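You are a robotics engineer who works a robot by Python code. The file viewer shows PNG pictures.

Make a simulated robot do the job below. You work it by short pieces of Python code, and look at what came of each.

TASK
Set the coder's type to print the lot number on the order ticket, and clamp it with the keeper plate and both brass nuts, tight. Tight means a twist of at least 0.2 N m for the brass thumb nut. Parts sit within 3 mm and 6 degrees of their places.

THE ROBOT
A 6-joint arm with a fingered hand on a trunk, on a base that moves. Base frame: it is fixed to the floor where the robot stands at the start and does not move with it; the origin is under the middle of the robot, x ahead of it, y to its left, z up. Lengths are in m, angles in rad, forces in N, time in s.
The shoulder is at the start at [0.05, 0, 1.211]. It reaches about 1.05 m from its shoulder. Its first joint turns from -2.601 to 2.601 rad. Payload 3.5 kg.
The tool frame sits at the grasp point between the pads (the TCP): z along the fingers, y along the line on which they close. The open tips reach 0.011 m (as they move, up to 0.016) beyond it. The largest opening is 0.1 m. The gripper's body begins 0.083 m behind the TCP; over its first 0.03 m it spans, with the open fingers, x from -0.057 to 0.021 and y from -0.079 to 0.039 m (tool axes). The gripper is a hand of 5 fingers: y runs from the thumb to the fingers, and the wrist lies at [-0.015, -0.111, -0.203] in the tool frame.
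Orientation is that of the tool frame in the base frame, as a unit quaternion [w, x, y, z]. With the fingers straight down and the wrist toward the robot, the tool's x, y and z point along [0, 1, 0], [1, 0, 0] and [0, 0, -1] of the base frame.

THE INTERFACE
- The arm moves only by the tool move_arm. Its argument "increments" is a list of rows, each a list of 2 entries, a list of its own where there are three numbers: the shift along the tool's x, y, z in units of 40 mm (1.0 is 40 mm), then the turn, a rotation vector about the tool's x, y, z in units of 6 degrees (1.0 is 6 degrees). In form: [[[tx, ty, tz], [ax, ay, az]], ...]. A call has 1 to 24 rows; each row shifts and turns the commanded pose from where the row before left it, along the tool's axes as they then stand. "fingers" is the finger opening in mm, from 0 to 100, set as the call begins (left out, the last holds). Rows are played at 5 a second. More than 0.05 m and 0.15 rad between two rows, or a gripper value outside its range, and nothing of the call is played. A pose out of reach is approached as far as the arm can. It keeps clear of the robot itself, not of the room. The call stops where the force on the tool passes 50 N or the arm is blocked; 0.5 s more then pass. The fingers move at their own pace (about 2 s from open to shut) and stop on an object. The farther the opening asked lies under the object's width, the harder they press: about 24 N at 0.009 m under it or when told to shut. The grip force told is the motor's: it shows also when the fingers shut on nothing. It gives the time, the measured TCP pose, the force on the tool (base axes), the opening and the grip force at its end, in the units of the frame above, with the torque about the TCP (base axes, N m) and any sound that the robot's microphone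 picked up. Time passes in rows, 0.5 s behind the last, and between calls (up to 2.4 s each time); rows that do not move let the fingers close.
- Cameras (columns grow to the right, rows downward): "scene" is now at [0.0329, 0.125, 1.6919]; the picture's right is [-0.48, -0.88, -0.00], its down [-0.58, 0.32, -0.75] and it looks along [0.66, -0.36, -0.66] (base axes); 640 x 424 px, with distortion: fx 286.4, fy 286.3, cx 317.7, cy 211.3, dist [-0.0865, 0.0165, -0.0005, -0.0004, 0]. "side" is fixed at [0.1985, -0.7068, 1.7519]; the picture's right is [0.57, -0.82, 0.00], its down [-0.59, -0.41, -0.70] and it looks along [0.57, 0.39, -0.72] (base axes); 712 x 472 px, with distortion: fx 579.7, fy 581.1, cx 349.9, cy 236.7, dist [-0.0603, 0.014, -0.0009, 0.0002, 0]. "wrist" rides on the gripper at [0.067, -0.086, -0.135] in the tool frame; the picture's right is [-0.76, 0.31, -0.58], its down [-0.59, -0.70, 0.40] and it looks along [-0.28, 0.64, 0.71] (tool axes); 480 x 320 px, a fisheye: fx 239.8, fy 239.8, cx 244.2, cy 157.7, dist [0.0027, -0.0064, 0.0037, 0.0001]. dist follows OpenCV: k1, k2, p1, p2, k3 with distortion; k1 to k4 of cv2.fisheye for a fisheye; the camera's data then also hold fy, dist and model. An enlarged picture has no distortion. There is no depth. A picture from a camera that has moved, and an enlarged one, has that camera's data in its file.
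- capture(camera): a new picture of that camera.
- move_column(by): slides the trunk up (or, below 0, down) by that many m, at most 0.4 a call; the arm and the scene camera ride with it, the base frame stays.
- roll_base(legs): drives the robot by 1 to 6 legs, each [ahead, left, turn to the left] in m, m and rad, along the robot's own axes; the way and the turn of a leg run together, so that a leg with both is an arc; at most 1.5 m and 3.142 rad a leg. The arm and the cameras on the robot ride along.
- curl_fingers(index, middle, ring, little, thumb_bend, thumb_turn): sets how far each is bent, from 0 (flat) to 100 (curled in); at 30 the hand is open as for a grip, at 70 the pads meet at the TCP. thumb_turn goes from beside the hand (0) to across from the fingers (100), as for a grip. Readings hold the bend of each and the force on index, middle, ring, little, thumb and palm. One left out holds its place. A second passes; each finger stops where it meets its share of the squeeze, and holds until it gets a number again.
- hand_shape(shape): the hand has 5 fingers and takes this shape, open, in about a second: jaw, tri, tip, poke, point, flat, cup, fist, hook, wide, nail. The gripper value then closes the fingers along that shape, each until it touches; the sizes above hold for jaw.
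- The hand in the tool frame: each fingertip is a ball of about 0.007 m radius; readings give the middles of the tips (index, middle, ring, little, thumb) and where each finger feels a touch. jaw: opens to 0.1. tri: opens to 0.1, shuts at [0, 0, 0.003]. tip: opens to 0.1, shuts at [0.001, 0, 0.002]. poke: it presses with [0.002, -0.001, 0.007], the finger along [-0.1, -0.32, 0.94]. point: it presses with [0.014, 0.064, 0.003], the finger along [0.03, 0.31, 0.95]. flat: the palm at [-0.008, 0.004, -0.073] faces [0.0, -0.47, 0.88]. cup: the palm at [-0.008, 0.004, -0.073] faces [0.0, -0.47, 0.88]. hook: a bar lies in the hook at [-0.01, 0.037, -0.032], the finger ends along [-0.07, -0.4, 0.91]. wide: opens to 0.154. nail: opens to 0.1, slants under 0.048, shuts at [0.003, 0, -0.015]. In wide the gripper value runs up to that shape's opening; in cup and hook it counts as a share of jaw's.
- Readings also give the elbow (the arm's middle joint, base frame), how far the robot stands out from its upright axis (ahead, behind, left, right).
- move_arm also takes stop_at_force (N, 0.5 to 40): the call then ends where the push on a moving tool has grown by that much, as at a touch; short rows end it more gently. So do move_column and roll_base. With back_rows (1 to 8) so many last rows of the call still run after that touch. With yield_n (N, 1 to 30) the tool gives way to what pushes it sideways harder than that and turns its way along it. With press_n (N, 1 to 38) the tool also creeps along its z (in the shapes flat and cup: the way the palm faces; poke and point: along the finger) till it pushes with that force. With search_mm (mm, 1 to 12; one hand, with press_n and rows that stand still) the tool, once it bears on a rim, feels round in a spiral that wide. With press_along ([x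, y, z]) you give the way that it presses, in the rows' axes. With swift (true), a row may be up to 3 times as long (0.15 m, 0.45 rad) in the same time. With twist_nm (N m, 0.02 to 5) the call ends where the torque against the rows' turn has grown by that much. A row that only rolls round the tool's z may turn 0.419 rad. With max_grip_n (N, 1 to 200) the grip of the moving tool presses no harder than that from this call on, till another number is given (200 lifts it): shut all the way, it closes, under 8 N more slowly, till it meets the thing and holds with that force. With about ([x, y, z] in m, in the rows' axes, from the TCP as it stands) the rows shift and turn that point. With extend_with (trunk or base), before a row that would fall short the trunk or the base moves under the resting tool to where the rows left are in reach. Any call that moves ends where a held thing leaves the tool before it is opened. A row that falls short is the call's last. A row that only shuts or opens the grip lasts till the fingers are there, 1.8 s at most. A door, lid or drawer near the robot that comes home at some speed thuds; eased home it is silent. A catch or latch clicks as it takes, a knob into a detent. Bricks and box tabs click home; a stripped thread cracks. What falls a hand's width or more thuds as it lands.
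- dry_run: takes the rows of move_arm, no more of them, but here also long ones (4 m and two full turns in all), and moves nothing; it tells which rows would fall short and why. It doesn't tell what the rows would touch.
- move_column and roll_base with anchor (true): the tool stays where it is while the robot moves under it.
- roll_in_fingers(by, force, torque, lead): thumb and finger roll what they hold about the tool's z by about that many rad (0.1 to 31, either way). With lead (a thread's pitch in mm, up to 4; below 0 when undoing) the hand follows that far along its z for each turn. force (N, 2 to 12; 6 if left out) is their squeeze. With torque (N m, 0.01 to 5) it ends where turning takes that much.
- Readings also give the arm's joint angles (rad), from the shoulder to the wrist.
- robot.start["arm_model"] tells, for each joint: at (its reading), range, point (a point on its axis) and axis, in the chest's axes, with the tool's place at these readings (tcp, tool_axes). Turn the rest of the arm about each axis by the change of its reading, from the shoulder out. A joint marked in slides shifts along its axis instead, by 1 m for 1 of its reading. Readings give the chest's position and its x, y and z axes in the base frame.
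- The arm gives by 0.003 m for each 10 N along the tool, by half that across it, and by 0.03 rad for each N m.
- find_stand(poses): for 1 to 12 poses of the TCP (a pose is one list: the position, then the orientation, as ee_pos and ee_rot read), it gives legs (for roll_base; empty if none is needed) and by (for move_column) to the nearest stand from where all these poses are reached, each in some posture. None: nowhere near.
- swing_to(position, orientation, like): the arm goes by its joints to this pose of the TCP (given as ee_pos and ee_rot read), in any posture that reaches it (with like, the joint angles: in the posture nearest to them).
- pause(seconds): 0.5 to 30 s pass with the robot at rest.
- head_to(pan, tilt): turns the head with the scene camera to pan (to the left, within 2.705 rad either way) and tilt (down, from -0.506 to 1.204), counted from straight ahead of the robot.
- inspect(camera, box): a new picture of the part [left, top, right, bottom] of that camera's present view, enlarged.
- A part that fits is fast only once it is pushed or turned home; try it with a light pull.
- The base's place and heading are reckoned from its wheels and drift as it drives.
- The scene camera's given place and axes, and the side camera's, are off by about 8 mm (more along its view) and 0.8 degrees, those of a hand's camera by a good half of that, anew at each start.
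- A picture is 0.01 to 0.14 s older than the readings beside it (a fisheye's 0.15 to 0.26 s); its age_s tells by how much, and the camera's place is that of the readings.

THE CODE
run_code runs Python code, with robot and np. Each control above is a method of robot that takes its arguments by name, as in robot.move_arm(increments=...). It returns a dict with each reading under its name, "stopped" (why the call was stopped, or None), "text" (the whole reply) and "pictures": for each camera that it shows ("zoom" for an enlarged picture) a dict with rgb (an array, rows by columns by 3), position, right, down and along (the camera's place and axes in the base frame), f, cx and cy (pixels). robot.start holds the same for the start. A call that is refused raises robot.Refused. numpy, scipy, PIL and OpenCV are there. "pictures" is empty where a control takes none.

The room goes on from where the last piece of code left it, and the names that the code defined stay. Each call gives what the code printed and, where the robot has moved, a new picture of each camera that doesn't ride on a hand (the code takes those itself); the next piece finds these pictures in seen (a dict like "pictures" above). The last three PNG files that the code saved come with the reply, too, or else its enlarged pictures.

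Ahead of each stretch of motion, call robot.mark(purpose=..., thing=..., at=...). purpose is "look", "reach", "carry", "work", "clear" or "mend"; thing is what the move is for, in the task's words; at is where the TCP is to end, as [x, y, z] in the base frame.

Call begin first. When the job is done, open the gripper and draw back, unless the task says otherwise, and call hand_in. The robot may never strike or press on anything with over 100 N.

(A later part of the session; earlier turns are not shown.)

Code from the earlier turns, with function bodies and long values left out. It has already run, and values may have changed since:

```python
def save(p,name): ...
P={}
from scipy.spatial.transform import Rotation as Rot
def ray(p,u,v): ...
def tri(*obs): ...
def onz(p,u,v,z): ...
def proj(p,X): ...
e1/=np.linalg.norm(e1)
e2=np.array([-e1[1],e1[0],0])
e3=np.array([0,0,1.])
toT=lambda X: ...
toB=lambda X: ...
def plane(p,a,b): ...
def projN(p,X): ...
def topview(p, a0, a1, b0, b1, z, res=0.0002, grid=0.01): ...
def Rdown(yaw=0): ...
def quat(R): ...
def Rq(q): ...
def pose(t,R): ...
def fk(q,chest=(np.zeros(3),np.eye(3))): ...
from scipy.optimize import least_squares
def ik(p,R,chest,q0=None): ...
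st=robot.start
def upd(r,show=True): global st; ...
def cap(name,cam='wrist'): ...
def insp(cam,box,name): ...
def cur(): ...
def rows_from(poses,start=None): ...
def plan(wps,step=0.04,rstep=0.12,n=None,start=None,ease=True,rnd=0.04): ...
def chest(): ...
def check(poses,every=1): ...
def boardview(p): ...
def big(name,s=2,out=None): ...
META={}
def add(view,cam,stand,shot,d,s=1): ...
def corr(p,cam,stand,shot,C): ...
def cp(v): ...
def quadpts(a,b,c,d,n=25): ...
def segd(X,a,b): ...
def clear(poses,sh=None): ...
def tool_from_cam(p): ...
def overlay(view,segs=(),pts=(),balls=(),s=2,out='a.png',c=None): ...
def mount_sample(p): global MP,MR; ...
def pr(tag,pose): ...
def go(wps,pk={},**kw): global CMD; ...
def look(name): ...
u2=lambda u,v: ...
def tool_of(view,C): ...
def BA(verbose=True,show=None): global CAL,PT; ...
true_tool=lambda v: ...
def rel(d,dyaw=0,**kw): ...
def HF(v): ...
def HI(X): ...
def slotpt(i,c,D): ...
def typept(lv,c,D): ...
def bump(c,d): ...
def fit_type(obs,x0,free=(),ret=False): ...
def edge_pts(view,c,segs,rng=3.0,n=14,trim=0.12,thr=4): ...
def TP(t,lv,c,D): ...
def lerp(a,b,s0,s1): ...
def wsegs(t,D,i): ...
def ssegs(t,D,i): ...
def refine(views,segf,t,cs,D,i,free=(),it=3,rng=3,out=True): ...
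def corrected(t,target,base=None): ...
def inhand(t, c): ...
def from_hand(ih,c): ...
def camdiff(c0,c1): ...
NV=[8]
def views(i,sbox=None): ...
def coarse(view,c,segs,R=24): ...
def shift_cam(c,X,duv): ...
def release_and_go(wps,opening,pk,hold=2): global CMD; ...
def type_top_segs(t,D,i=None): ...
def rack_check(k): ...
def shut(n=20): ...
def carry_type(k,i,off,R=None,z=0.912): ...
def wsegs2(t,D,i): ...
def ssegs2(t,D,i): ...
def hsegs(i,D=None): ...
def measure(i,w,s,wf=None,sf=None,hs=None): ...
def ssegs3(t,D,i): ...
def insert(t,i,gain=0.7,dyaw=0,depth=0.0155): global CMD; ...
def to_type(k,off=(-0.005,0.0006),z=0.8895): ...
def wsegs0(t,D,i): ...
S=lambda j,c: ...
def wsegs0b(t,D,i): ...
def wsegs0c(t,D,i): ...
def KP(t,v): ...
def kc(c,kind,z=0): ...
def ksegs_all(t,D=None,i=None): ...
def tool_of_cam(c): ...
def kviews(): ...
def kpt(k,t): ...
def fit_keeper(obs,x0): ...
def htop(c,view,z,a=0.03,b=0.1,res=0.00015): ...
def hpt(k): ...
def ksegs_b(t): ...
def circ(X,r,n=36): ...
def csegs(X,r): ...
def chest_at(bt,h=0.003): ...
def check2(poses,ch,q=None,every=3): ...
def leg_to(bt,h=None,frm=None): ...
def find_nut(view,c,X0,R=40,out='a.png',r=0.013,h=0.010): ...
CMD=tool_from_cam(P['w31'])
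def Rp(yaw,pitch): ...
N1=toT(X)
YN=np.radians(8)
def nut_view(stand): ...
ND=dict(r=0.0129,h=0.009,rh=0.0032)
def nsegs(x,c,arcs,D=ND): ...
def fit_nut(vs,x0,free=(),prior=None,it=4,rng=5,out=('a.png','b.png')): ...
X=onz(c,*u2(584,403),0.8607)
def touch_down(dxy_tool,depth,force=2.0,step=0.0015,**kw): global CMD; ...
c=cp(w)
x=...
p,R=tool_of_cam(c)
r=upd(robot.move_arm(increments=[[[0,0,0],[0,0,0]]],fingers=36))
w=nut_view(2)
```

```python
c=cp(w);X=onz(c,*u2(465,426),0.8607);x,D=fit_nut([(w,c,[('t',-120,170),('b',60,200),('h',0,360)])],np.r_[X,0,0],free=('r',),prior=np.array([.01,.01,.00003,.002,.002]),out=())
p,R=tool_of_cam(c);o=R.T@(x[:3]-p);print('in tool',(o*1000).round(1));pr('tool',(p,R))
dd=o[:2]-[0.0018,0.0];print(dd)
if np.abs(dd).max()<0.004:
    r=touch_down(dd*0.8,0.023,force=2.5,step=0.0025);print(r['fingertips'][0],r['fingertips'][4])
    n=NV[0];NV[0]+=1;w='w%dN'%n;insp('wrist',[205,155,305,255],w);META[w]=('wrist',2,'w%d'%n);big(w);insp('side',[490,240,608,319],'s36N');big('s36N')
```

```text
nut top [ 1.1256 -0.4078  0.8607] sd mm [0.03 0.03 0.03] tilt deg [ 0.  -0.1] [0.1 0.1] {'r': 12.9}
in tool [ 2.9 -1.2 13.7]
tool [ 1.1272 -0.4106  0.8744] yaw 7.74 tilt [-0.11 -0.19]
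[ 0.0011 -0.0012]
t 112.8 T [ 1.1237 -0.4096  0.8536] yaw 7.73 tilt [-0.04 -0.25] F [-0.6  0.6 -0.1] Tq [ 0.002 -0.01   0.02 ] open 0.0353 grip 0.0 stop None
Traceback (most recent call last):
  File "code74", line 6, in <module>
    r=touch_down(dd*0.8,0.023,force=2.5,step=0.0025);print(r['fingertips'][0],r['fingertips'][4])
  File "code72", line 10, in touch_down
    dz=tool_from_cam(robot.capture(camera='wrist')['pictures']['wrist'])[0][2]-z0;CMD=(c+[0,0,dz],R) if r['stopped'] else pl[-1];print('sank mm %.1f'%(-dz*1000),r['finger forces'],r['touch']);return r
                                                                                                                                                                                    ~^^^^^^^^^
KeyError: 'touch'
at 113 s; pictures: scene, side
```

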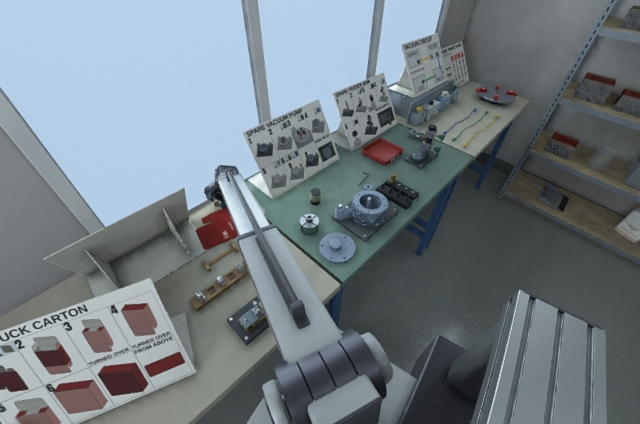

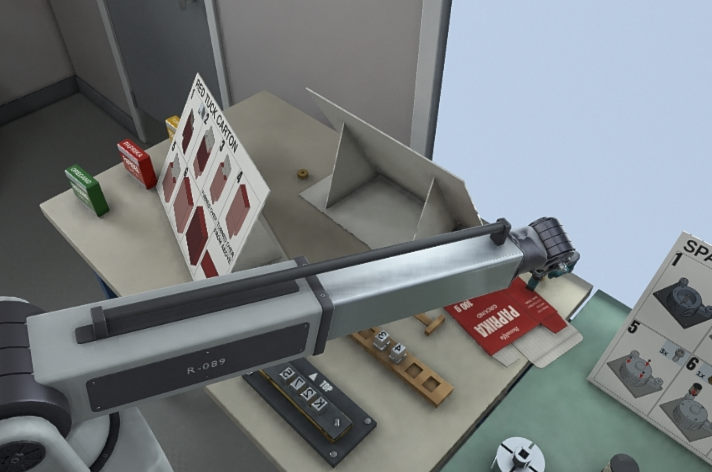

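```python
def touch_down(dxy_tool,depth,force=2.0,step=0.0015,**kw):
    global CMD
    d=CMD[1]@np.r_[dxy_tool,0];d[2]=0;c=CMD[0]+d;R=CMD[1];n=int(np.ceil(depth/step))
    pl=[(c-[0,0,depth*k/n],R) for k in range(1,n+1)]
    if np.linalg.norm(d)>1e-5: pl=[(c,R)]+pl
    z0=tool_from_cam(robot.capture(camera='wrist')['pictures']['wrist'])[0][2]
    r=upd(robot.move_arm(increments=rows_from(pl,CMD),stop_at_force=force,**kw))
    dz=tool_from_cam(robot.capture(camera='wrist')['pictures']['wrist'])[0][2]-z0;CMD=(c+[0,0,dz],R) if r['stopped'] else pl[-1];print('sank mm %.1f'%(-dz*1000),r['finger forces'],r.get('touch'));return r
def nview(stand,box=[205,155,305,255]):
    n=NV[0];NV[0]+=1;w='w%dN'%n;insp('wrist',box,w);META[w]=('wrist',stand,'w%d'%n);return w
w=nview(2);c=cp(w);x,D=fit_nut([(w,c,[('t',-60,150),('b',60,150),('h',0,360)])],np.r_[x[:3],0,0],free=('r',),prior=np.array([.01,.01,.00003,.002,.002]),rng=10)
p,R=tool_of_cam(c);o=R.T@(x[:3]-p);print('in tool',(o*1000).round(1),st['fingertips'][0],st['fingertips'][4]);pr('tool',(p,R));pr('cmd',CMD)
```

```text
nut top [ 1.1243 -0.4089  0.8607] sd mm [0.04 0.04 0.03] tilt deg [-0. -0.] [0.1 0.1] {'r': 12.75}
in tool [ 1.   0.3 -7.9] [0.0019, 0.0251, -0.0142] [0.0019, -0.0251, -0.015]
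tool [ 1.1241 -0.41    0.8528] yaw 7.70 tilt [-0.15 -0.16]
cmd [ 1.1255 -0.41    0.8523] yaw 8.00 tilt [ 0. -0.]
at 113 s; pictures: w36N.png, a.png
```

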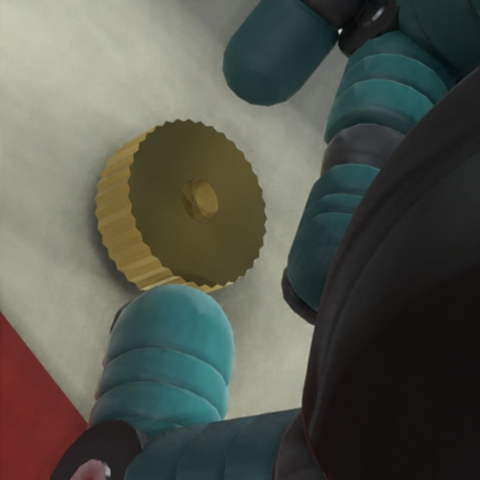

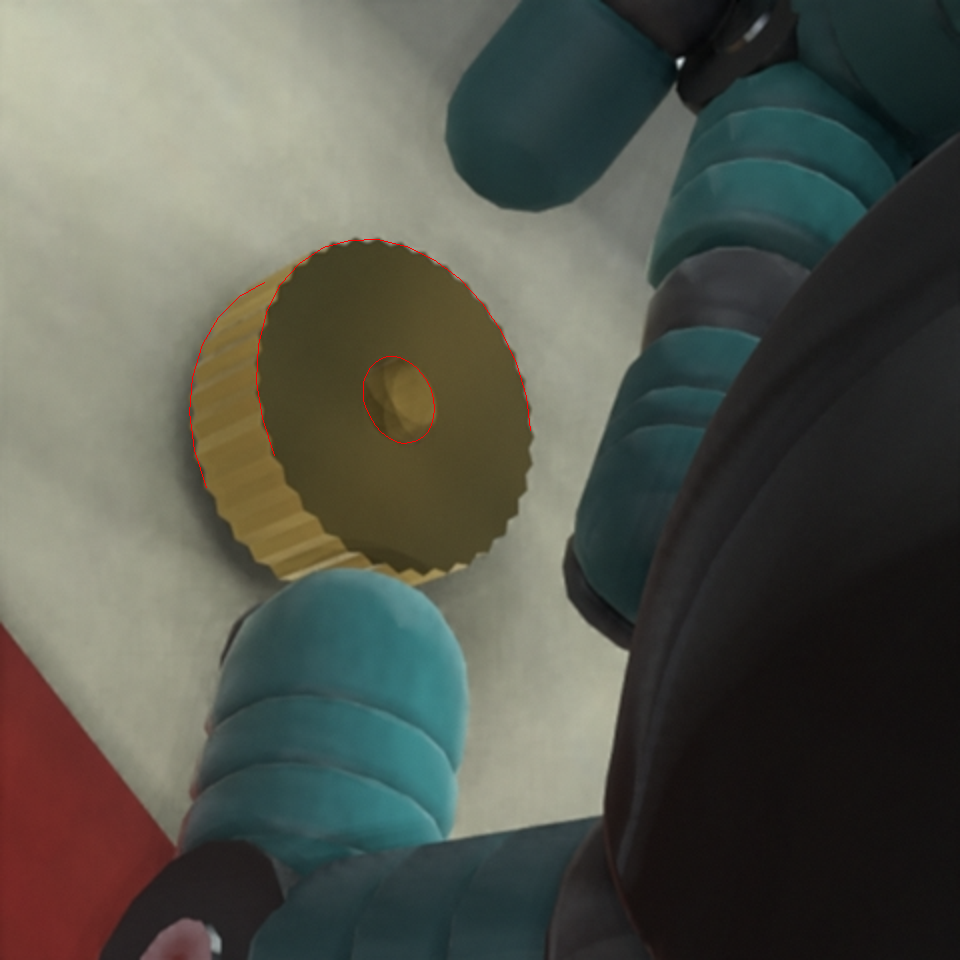

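```python
r=touch_down([-0.0005,0.0005],0.014,force=2.5,step=0.002);print(r['fingertips'][0],r['fingertips'][4])
w=nview(2);big(w);insp('side',[490,240,608,319],'s37N');big('s37N')
```

```text
t 114.7 T [ 1.1257 -0.4091  0.8458] yaw 7.73 tilt [-0.04 -0.25] F [ 0.5 -0.1  0.5] Tq [0.008 0.012 0.05 ] open 0.0354 grip 0.1 stop stopped in row 7: the force on the tool changed by as much as was asked; the commanded pose now lies on the row's line, as far along as the tool got
sank mm 7.3 [0.4, 0.0, 0.1, 0.0, 0.3, 0.0] [[0.0049, 0.0248, -0.0061], None, None, None, None]
[0.0019, 0.0251, -0.0142] [0.0019, -0.0251, -0.015]
at 115 s; pictures: scene, side, w37N_b.png, s37N.png, s37N_b.png
```

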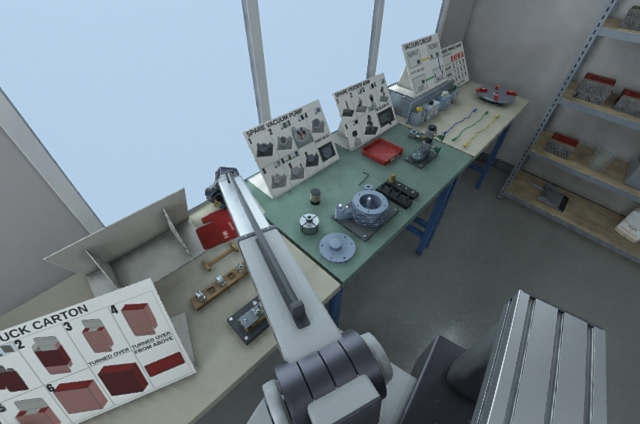

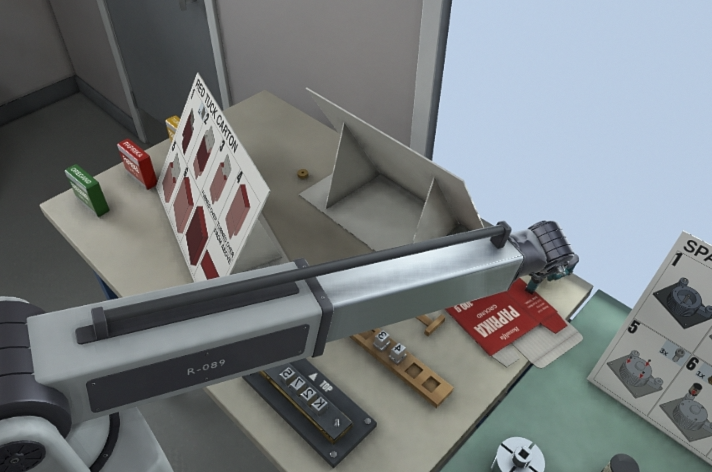

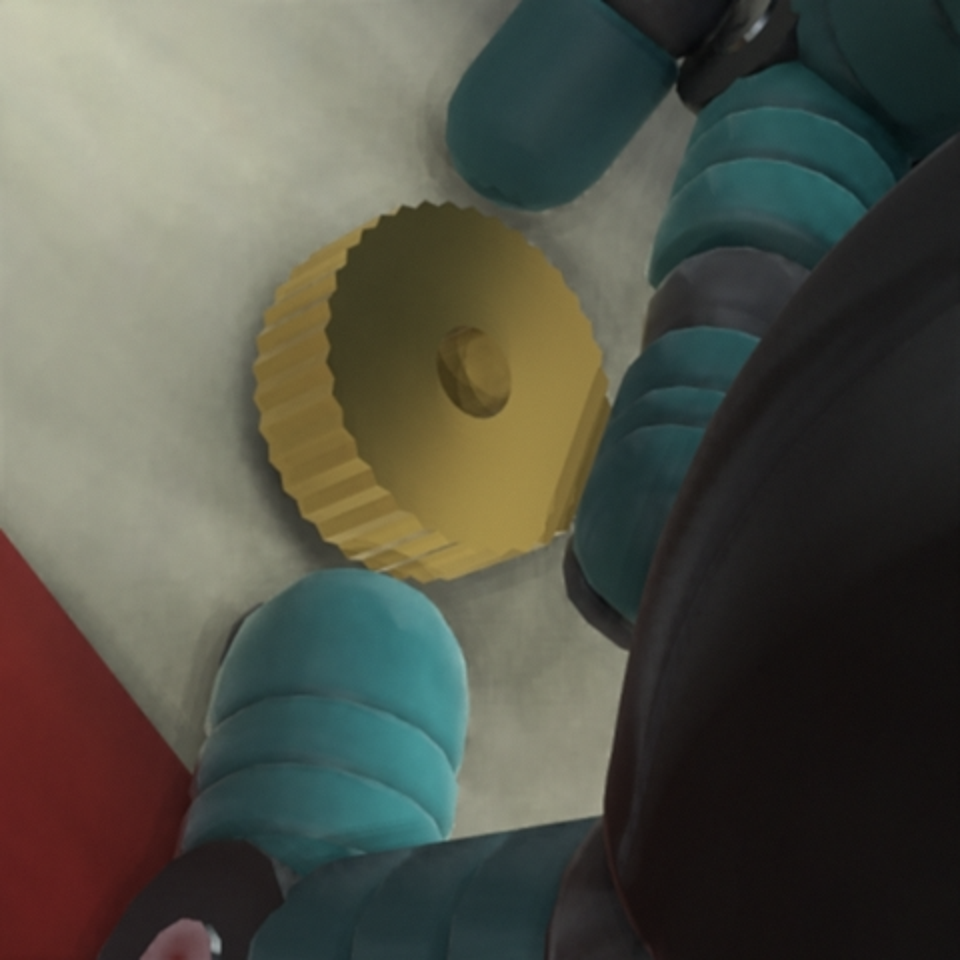

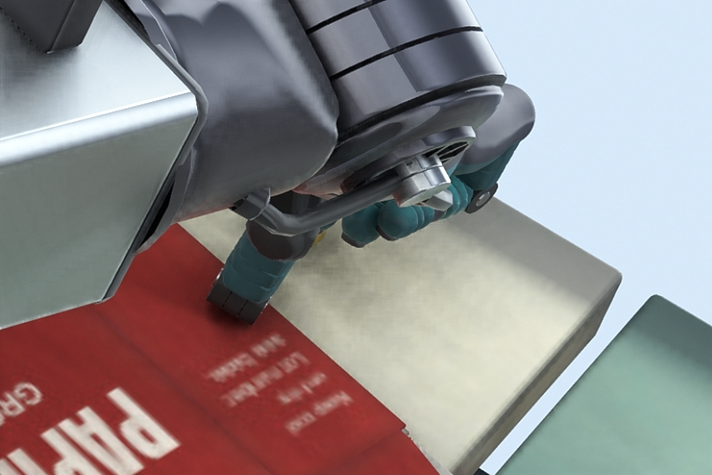

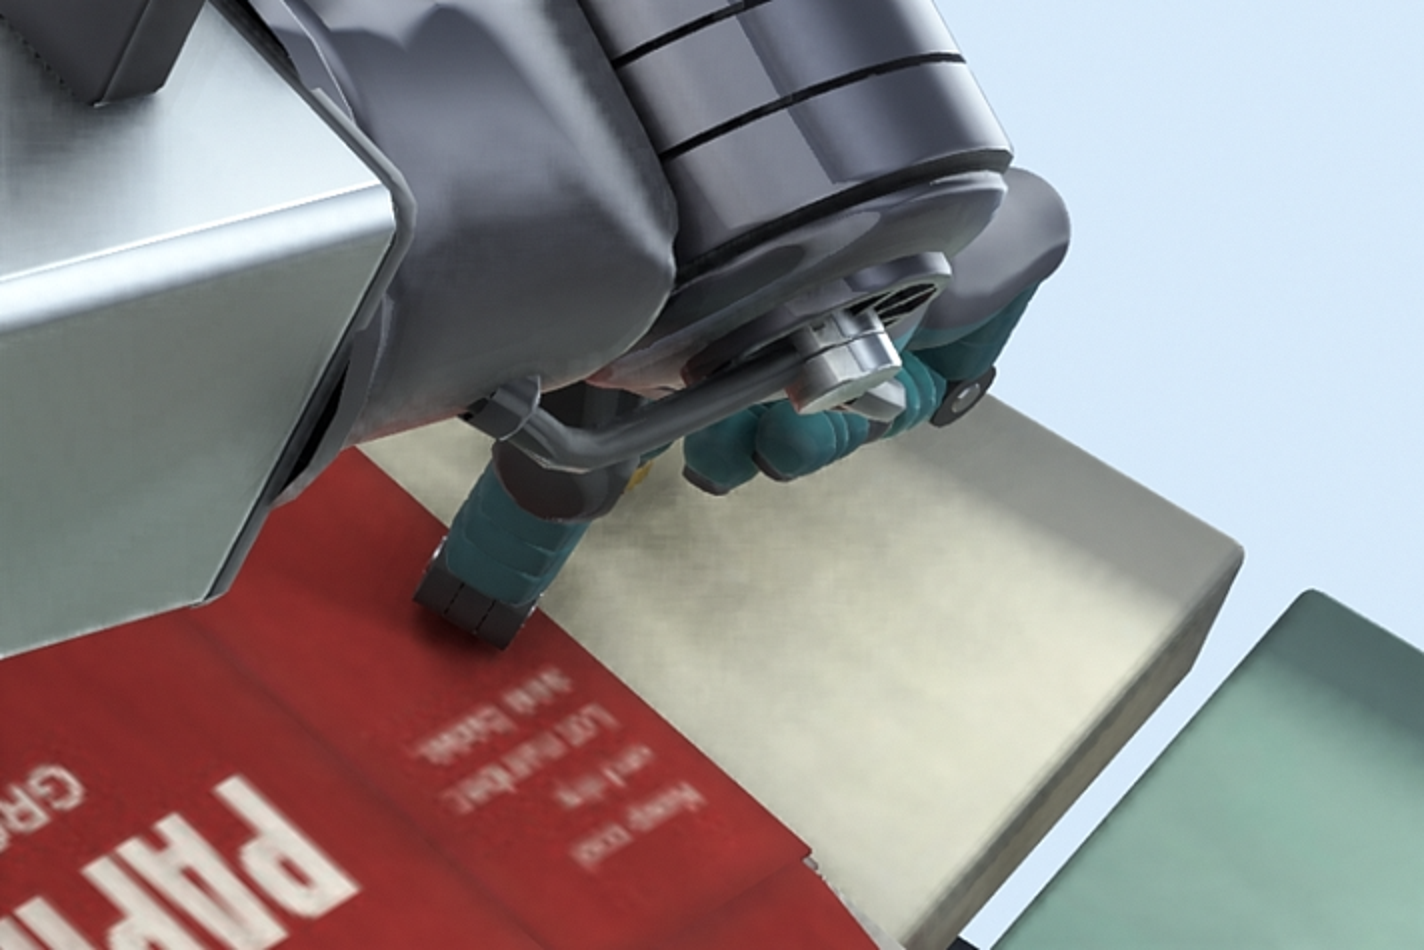

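```python
z0=tool_from_cam(P[w])[0][2]
r=upd(robot.move_arm(increments=[[[0,0,0],[0,0,0]]]*8,fingers=0,max_grip_n=5,press_n=3));print(r['text'])
w=nview(2);big(w);print('dz',tool_from_cam(P[w])[0][2]-z0)
```

```text
t 117.6 T [ 1.1255 -0.409   0.8453] yaw 7.73 tilt [-0.14 -0.18] F [-1.2 -0.8  2.9] Tq [0.006 0.021 0.04 ] open 0.0204 grip 5.5 stop None
time_s: 117.6
ee_pos: [1.0408, -0.5923, 0.8453]
ee_rot: [0.0, 0.719, 0.695, -0.002]
ft_force: [-1.3, -0.6, 2.9]
mean force: [-1.17, -0.55, 2.52]
wrist_torque: [0.01, 0.02, 0.04]
opening: 0.0204
gripper_force: 5.5
shape: nail
bend: [73.0, 100.0, 100.0, 100.0, 47.0, 100.0]
finger forces: [6.3, 0.0, 0.0, 0.1, 7.8, 0.0]
fingertips: [[0.003, 0.0167, -0.0141], [-0.0079, -0.0161, -0.0453], [-0.0229, -0.0192, -0.0522], [-0.0321, -0.0176, -0.0597], [0.0033, -0.0187, -0.0148]]
touch: [[0.0034, 0.0127, -0.0141], -, -, -, [0.0035, -0.0142, -0.0117]]
joint angles: [0.503, 1.361, 0.0, 0.311, 0.38, -0.81, -0.658]
elbow: [0.8447, -0.5575, 1.0672]
joints allow a turn about the tool's z of: [1.396, -0.349]
trunk travel left (down, up): [-0.706, 0.004]
robot x, y, heading: [0.2001, -0.2273, -0.001]
stands out: [0.897, 0.339, 0.319, 0.426]
chest position: [0.2032, -0.2314, 1.2108]
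chest axes: [[1.0, -0.0014, 0.0007], [0.0014, 1.0, 0.0001], [-0.0007, -0.0001, 1.0]]
head pan, tilt: [-0.951, 0.798]
dz -0.0004745483354511304
at 118 s; pictures: scene, side, w38N.png, w38N_b.png
```

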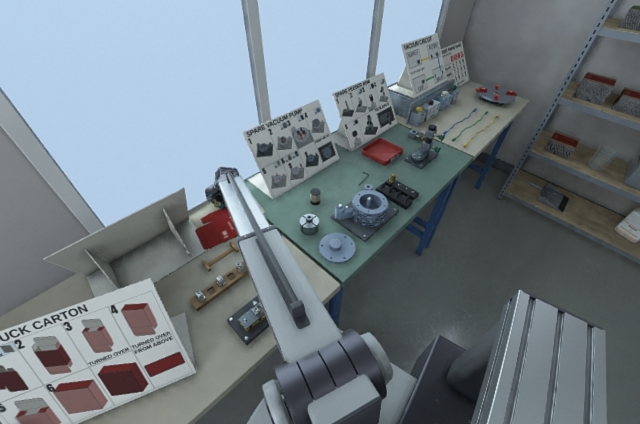

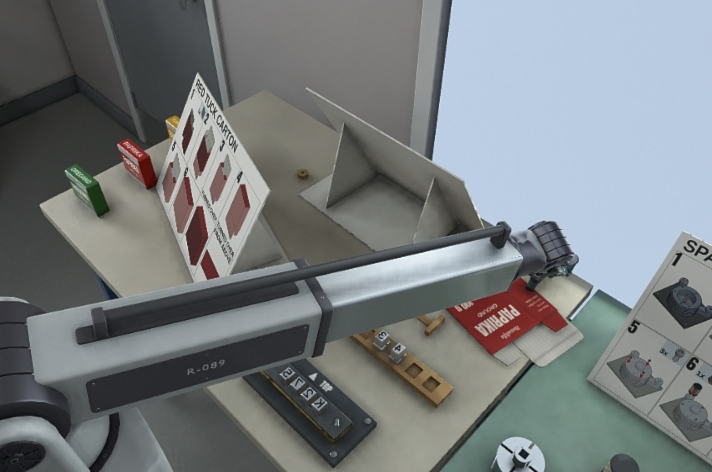

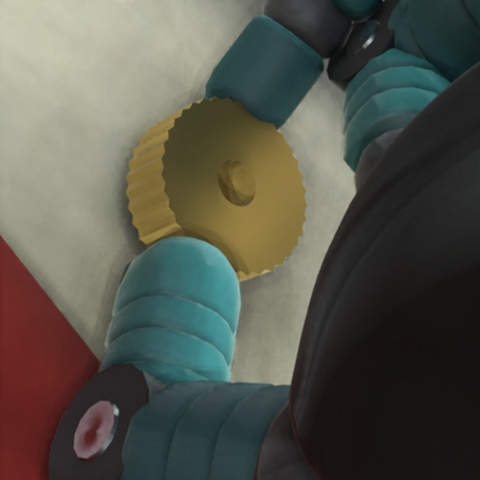

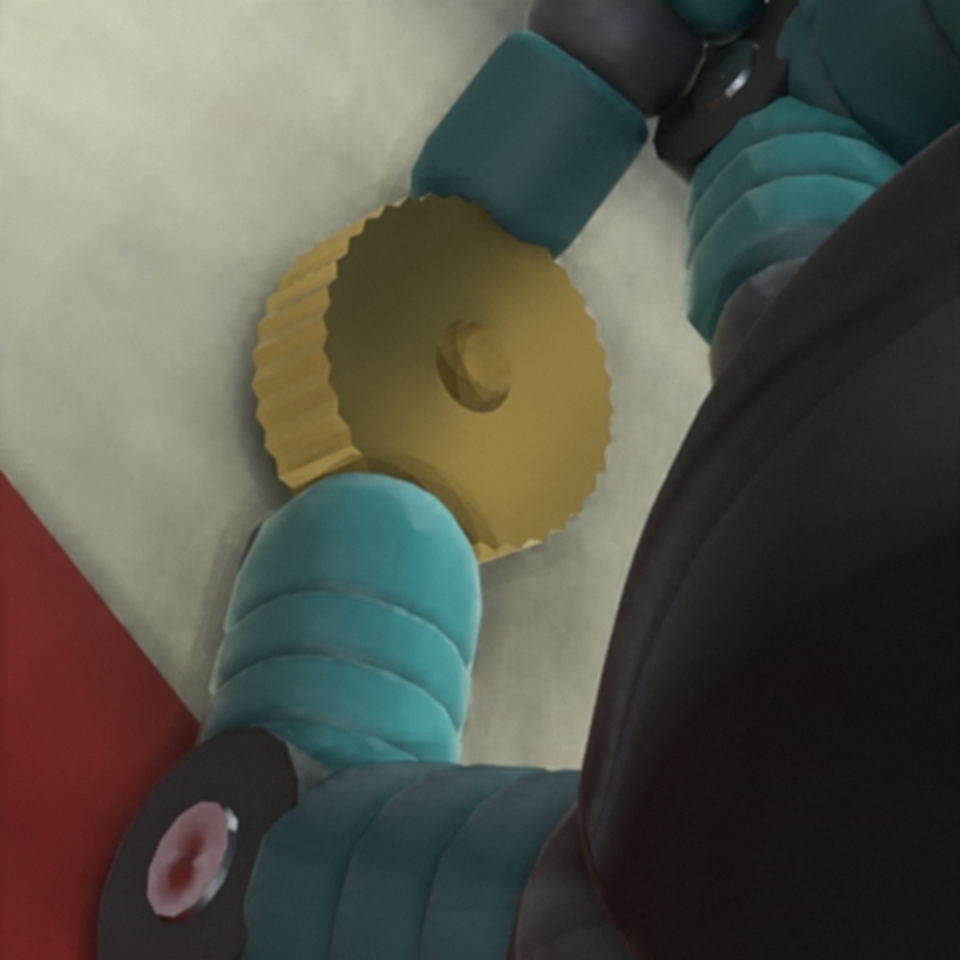

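```python
robot.mark(purpose='carry',thing='right brass nut',at=list(map(float,toB([0.608,-0.351,0.895]))))
CMD=(CMD[0]-[0,0,0.0013],CMD[1])
r=go([(toT(CMD[0])+[0,0,0.024],CMD[1])],pk=dict(n=3,ease=False),hold=3);print(r['finger forces'],r.get('touch'),r['fingertips'][0],r['fingertips'][4])
w=nview(2);big(w);pr('cam',tool_from_cam(P[w]));pr('cmd',CMD);insp('side',[490,230,608,309],'s39N');big('s39N')
```

```text
t 118.9 T [ 1.1265 -0.4103  0.8679] yaw 7.73 tilt [-0.04 -0.25] F [ 0.2 -0.2 -0.6] Tq [-0.003  0.02   0.   ] open 0.0201 grip 4.6 stop None
[5.8, 0.1, 0.0, 0.0, 5.9, 0.0] [[0.0032, 0.0125, -0.0144], None, None, None, [0.0045, -0.0133, -0.0135]] [0.003, 0.0167, -0.0141] [0.0033, -0.0187, -0.0148]
cam [ 1.1254 -0.4103  0.8668] yaw 7.81 tilt [-0.18 -0.16]
cmd [ 1.126  -0.4104  0.8677] yaw 8.00 tilt [ 0. -0.]
at 119 s; pictures: scene, side, w39N_b.png, s39N.png, s39N_b.png
```

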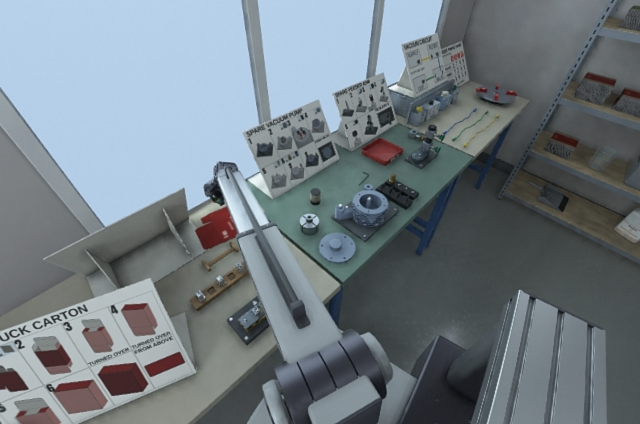

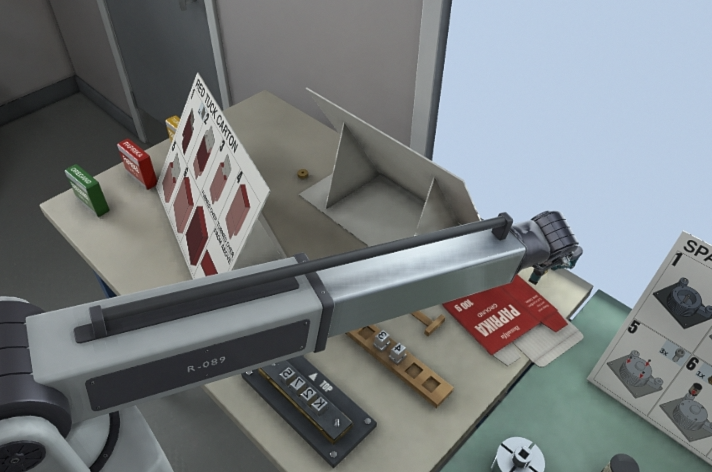

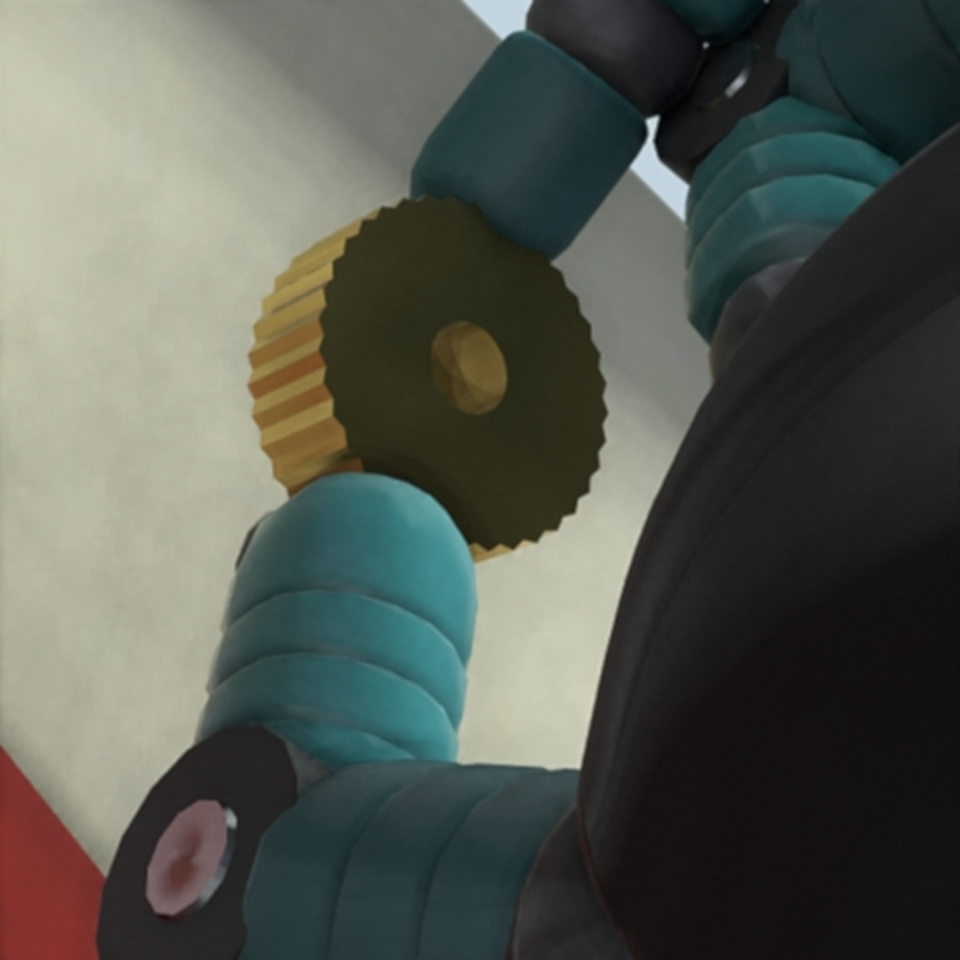

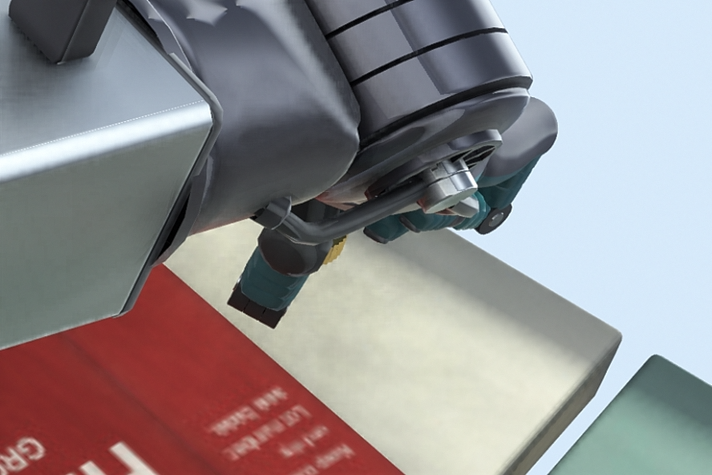

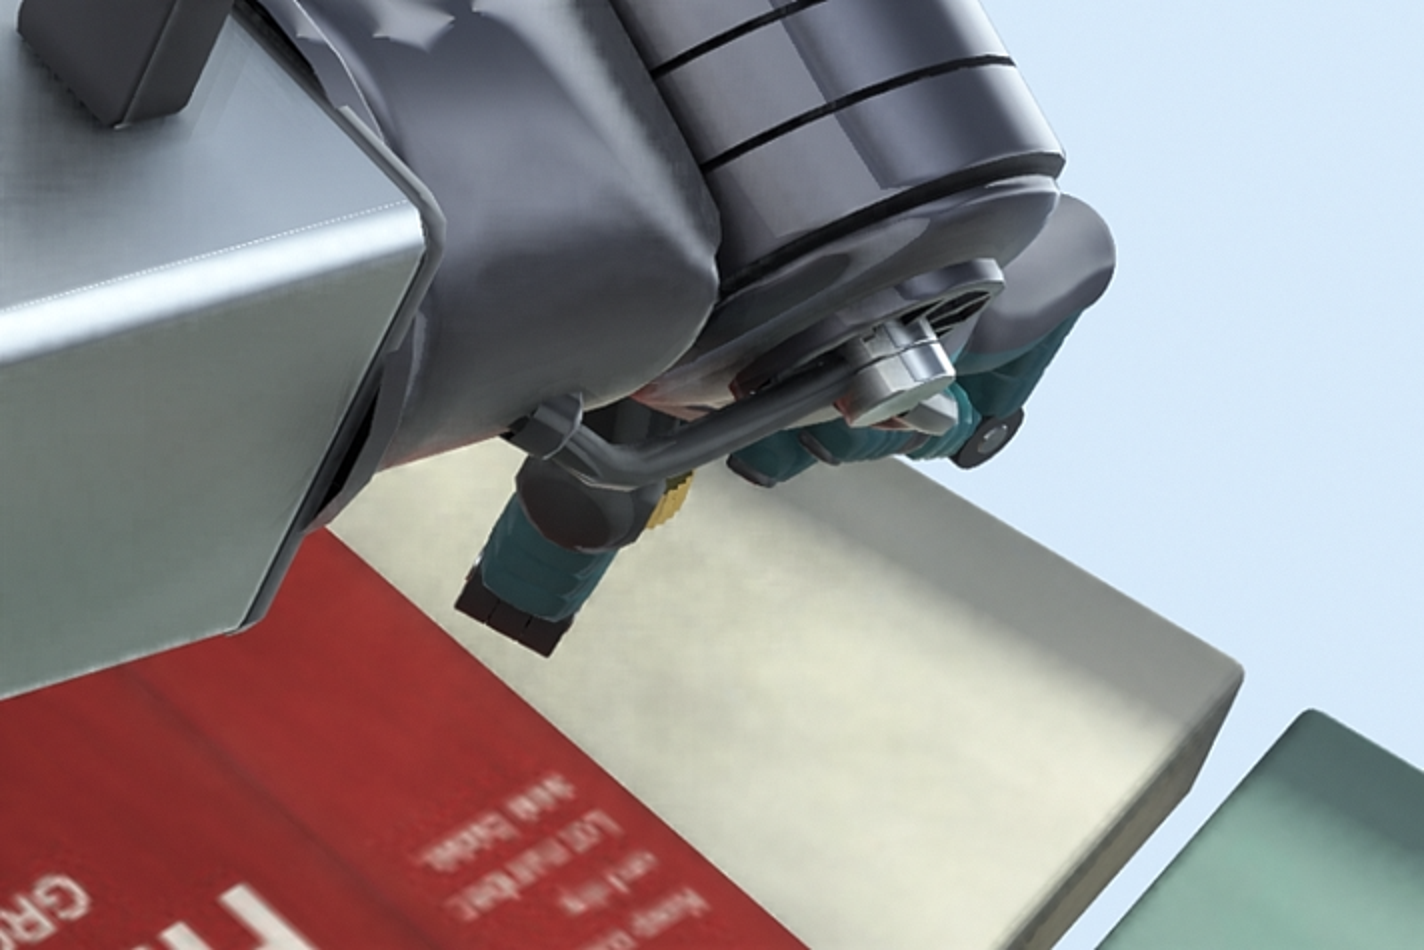

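```python
c=toT(CMD[0]);wp=[([c[0]-0.005,c[1]-0.003,0.92],CMD[1]),([1.03,-0.435,0.93],Rdown(np.radians(5))),([0.863,-0.421,0.93],Rdown(np.radians(-3)))]
pl=plan(wp,start=CMD,step=0.025,rnd=0.025);check2(pl,chest(),every=5)
r=go(wp,pk=dict(step=0.025,rnd=0.025));print(r['finger forces'],r.get('touch'))
if r['finger forces'][0]>2:
    b0=np.array(st['robot x, y, heading']);tb=toT([b0[0],b0[1],0])[:2]+[-0.255,0.07]
    r=upd(robot.roll_base(legs=[leg_to(tb)]));print(r['finger forces'],r.get('touch'),r['robot x, y, heading'])
    w=nview(3,[130,110,330,310]);big(w);pr('cam',tool_from_cam(P[w]));insp('side',[270,360,388,439],'s40N');big('s40N')
```

```text
0 [ 1.1254 -0.4108  0.8748] [ 0.507  1.4    0.     0.302  0.38  -0.847 -0.652] 
5 [ 1.0549 -0.4291  0.9273] [ 0.559  1.458  0.     0.233  0.372 -0.906 -0.641] 
10 [ 0.9355 -0.4271  0.93  ] [ 0.618  1.441 -0.     0.118  0.355 -0.877 -0.608] 
14 [ 0.863 -0.421  0.93 ] [ 0.657  1.423  0.     0.048  0.346 -0.853 -0.59 ] 
clearance [((0.053, 0), ('cam', 'ticket')), ((0.066, 0), ('lit', 'wall')), ((0.069, 0), ('idx', 'wall')), ((0.074, 1), ('arm', 'ticket')), ((0.085, 0), ('palm', 'wall'))]
t 122.4 T [ 0.863  -0.4199  0.9275] yaw -2.99 tilt [0.08 0.09] F [-0.1 -0.4 -0.6] Tq [-0.028 -0.015 -0.02 ] open 0.0201 grip 5.6 stop None
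[5.7, 0.0, 0.0, 0.1, 5.7, 0.1] [[0.0037, 0.0119, -0.0139], None, None, None, [0.004, -0.0129, -0.0131]]
t 124.5 T [ 0.6123 -0.3518  0.9288] yaw -2.99 tilt [0.08 0.09] F [ 0.8 -0.5 -0.4] Tq [-0.005 -0.031 -0.02 ] open 0.0192 grip 4.8 stop None
[5.4, 0.0, 0.0, 0.0, 5.6, 0.0] [[0.0026, 0.0133, -0.0134], None, None, None, [0.004, -0.0133, -0.0113]] [-0.0349, -0.1185, -0.005]
cam [ 0.6111 -0.3502  0.9287] yaw -2.78 tilt [-0.02  0.11]
at 125 s; pictures: scene, side, w40N_b.png, s40N.png, s40N_b.png
```

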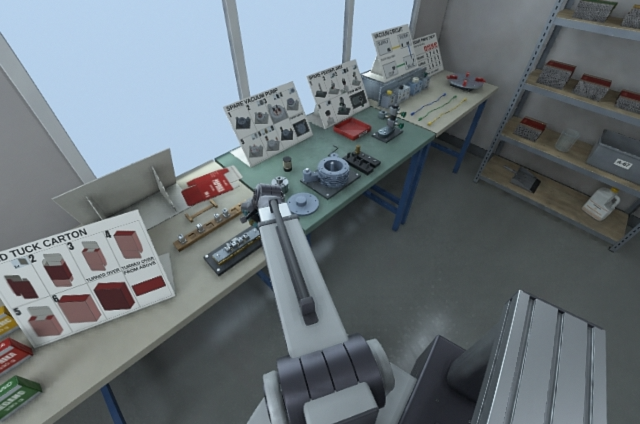

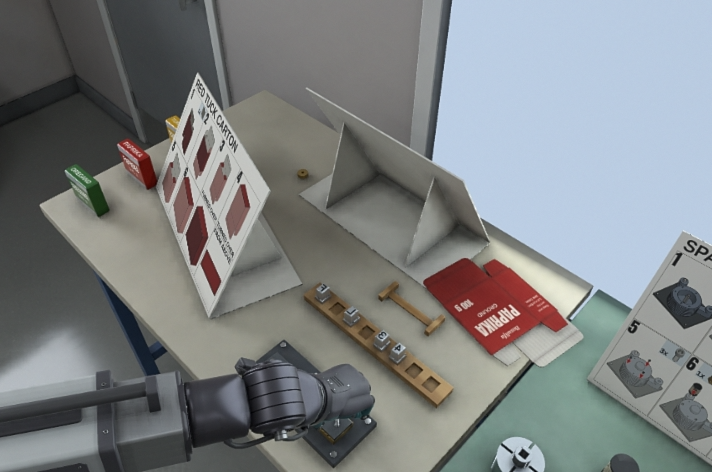

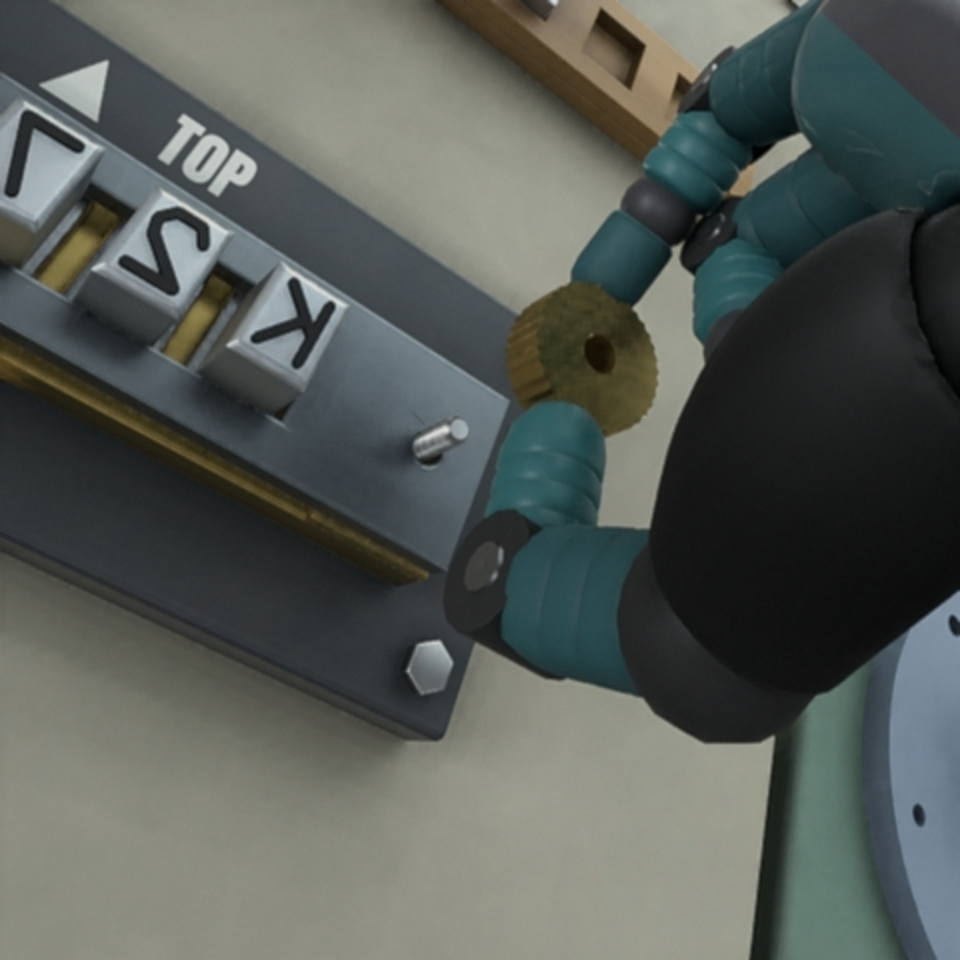

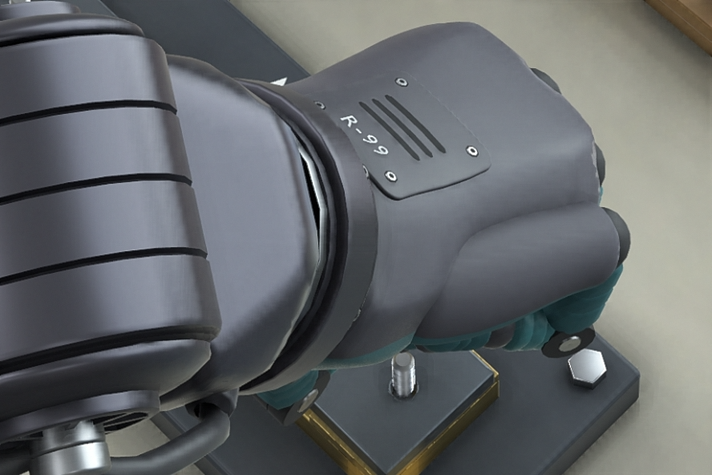

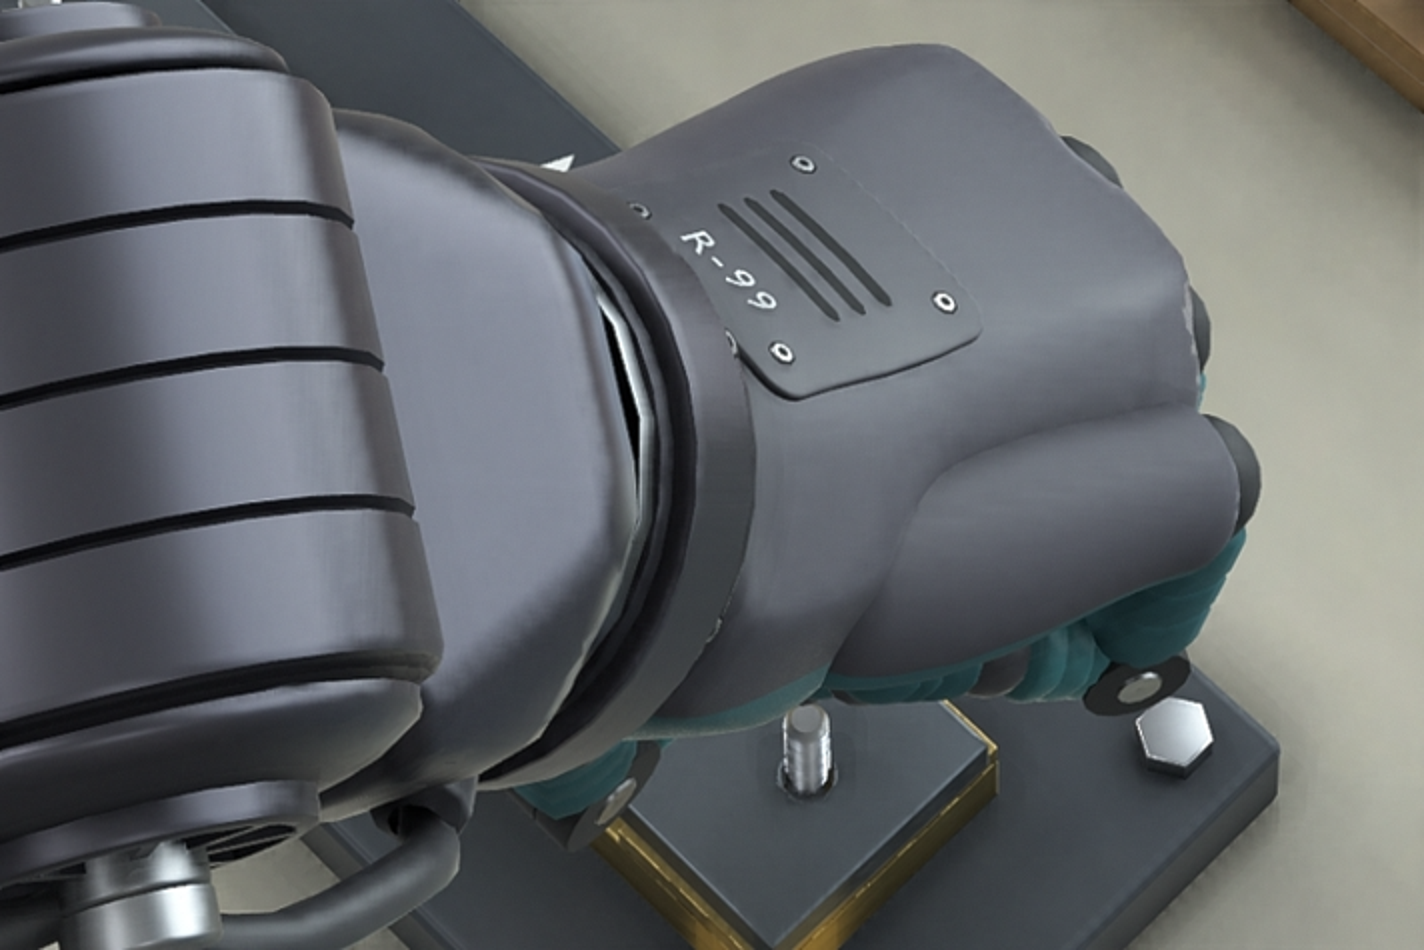

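```python
def pnp(view,obs,c=None,prior=(.008,.004),sig=None):
    c0=c or cp(view)
    def res(d):
        cc=bump(c0,d);return np.r_[np.concatenate([(projN(cc,hpt(k))-np.array(u2(*uv)))/(1.3 if k[0]=='T' and k[1].isdigit() else 0.7) for k,uv in obs.items()]),d[:3]/prior[0],d[3:]/prior[1]]
    s=least_squares(res,np.zeros(6),x_scale=1e-3,loss='soft_l1');cc=bump(c0,s.x)
    print('pnp',(s.x*1000).round(1),{k:(projN(cc,hpt(k))-np.array(u2(*uv))).round(1) for k,uv in obs.items() if np.abs(projN(cc,hpt(k))-np.array(u2(*uv))).max()>1});return cc
c40=pnp(w,dict(stR=(459,429),bNR=(431,665),TA=(108,59),TL=(38,87),TR=(97,122),T3FL=(283,262),T3FR=(349,304),T3NR=(307,383),T3NL=(238,341),T2FL=(163,188),T2FR=(233,232),T2NR=(185,309),T2NL=(112,262)),prior=(.008,.003))
D40=camdiff(cp(w),c40);p,R=tool_of_cam(c40);pr('true tool',(p,R));pr('odometry tool',tool_from_cam(P[w]))
def nut_in_hand(w,c,guess=(0.003,-0.0005,-0.015),zt=-0.0152,arcs=[('t',-150,-20),('t',25,125),('b',55,135),('h',0,360)],out=('a.png',),rng=6):
    p,R=tool_of_cam(c);X=p+R@np.array([guess[0],guess[1],zt])
    x,D=fit_nut([(w,c,arcs)],np.r_[X,0,0],free=('r',),prior=np.array([.01,.01,.00003,.1,.1]),rng=rng,out=out)
    print('nut top in tool',(R.T@(x[:3]-p)*1000).round(2));return x
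w2=nview(3);c=bump(cp(w2),D40);x=nut_in_hand(w2,c)
def nut_bottom(x): return x[:3]-Rot.from_rotvec(x[3]*e1+x[4]*e2).apply(e3)*ND['h']
print('nut bottom - stud',(toT(nut_bottom(x)-PT['stR'])*1000).round(2),st['fingertips'][0],st['fingertips'][4])
```

```text
pnp [-1.1  2.9  0.9  1.2 10.7  0.9] {'stR': array([ 0.1, -1. ]), 'T3FL': array([-0.8, -1.2]), 'T3FR': array([ 1.3, -0.1]), 'T3NR': array([-0.3,  3.6]), 'T3NL': array([-4.2,  2.1]), 'T2FL': array([-1.9, -1.9]), 'T2FR': array([1.6, 0.3]), 'T2NR': array([-2.7,  4.4]), 'T2NL': array([-8.8,  3. ])}
true tool [ 0.6098 -0.3525  0.9273] yaw -3.03 tilt [ 0.39 -0.29]
odometry tool [ 0.6111 -0.3502  0.9287] yaw -2.78 tilt [-0.02  0.11]
nut top [ 0.6088 -0.3495  0.9425] sd mm [0.06 0.05 0.03] tilt deg [2.7 0.9] [0.6 0.9] {'r': 13.47}
nut top in tool [  2.8   -1.08 -15.2 ]
nut bottom - stud [ 0.71  1.79 33.78] [0.0028, 0.017, -0.013] [0.0033, -0.0187, -0.0148]
at 125 s; pictures: w41N.png, a.png
```

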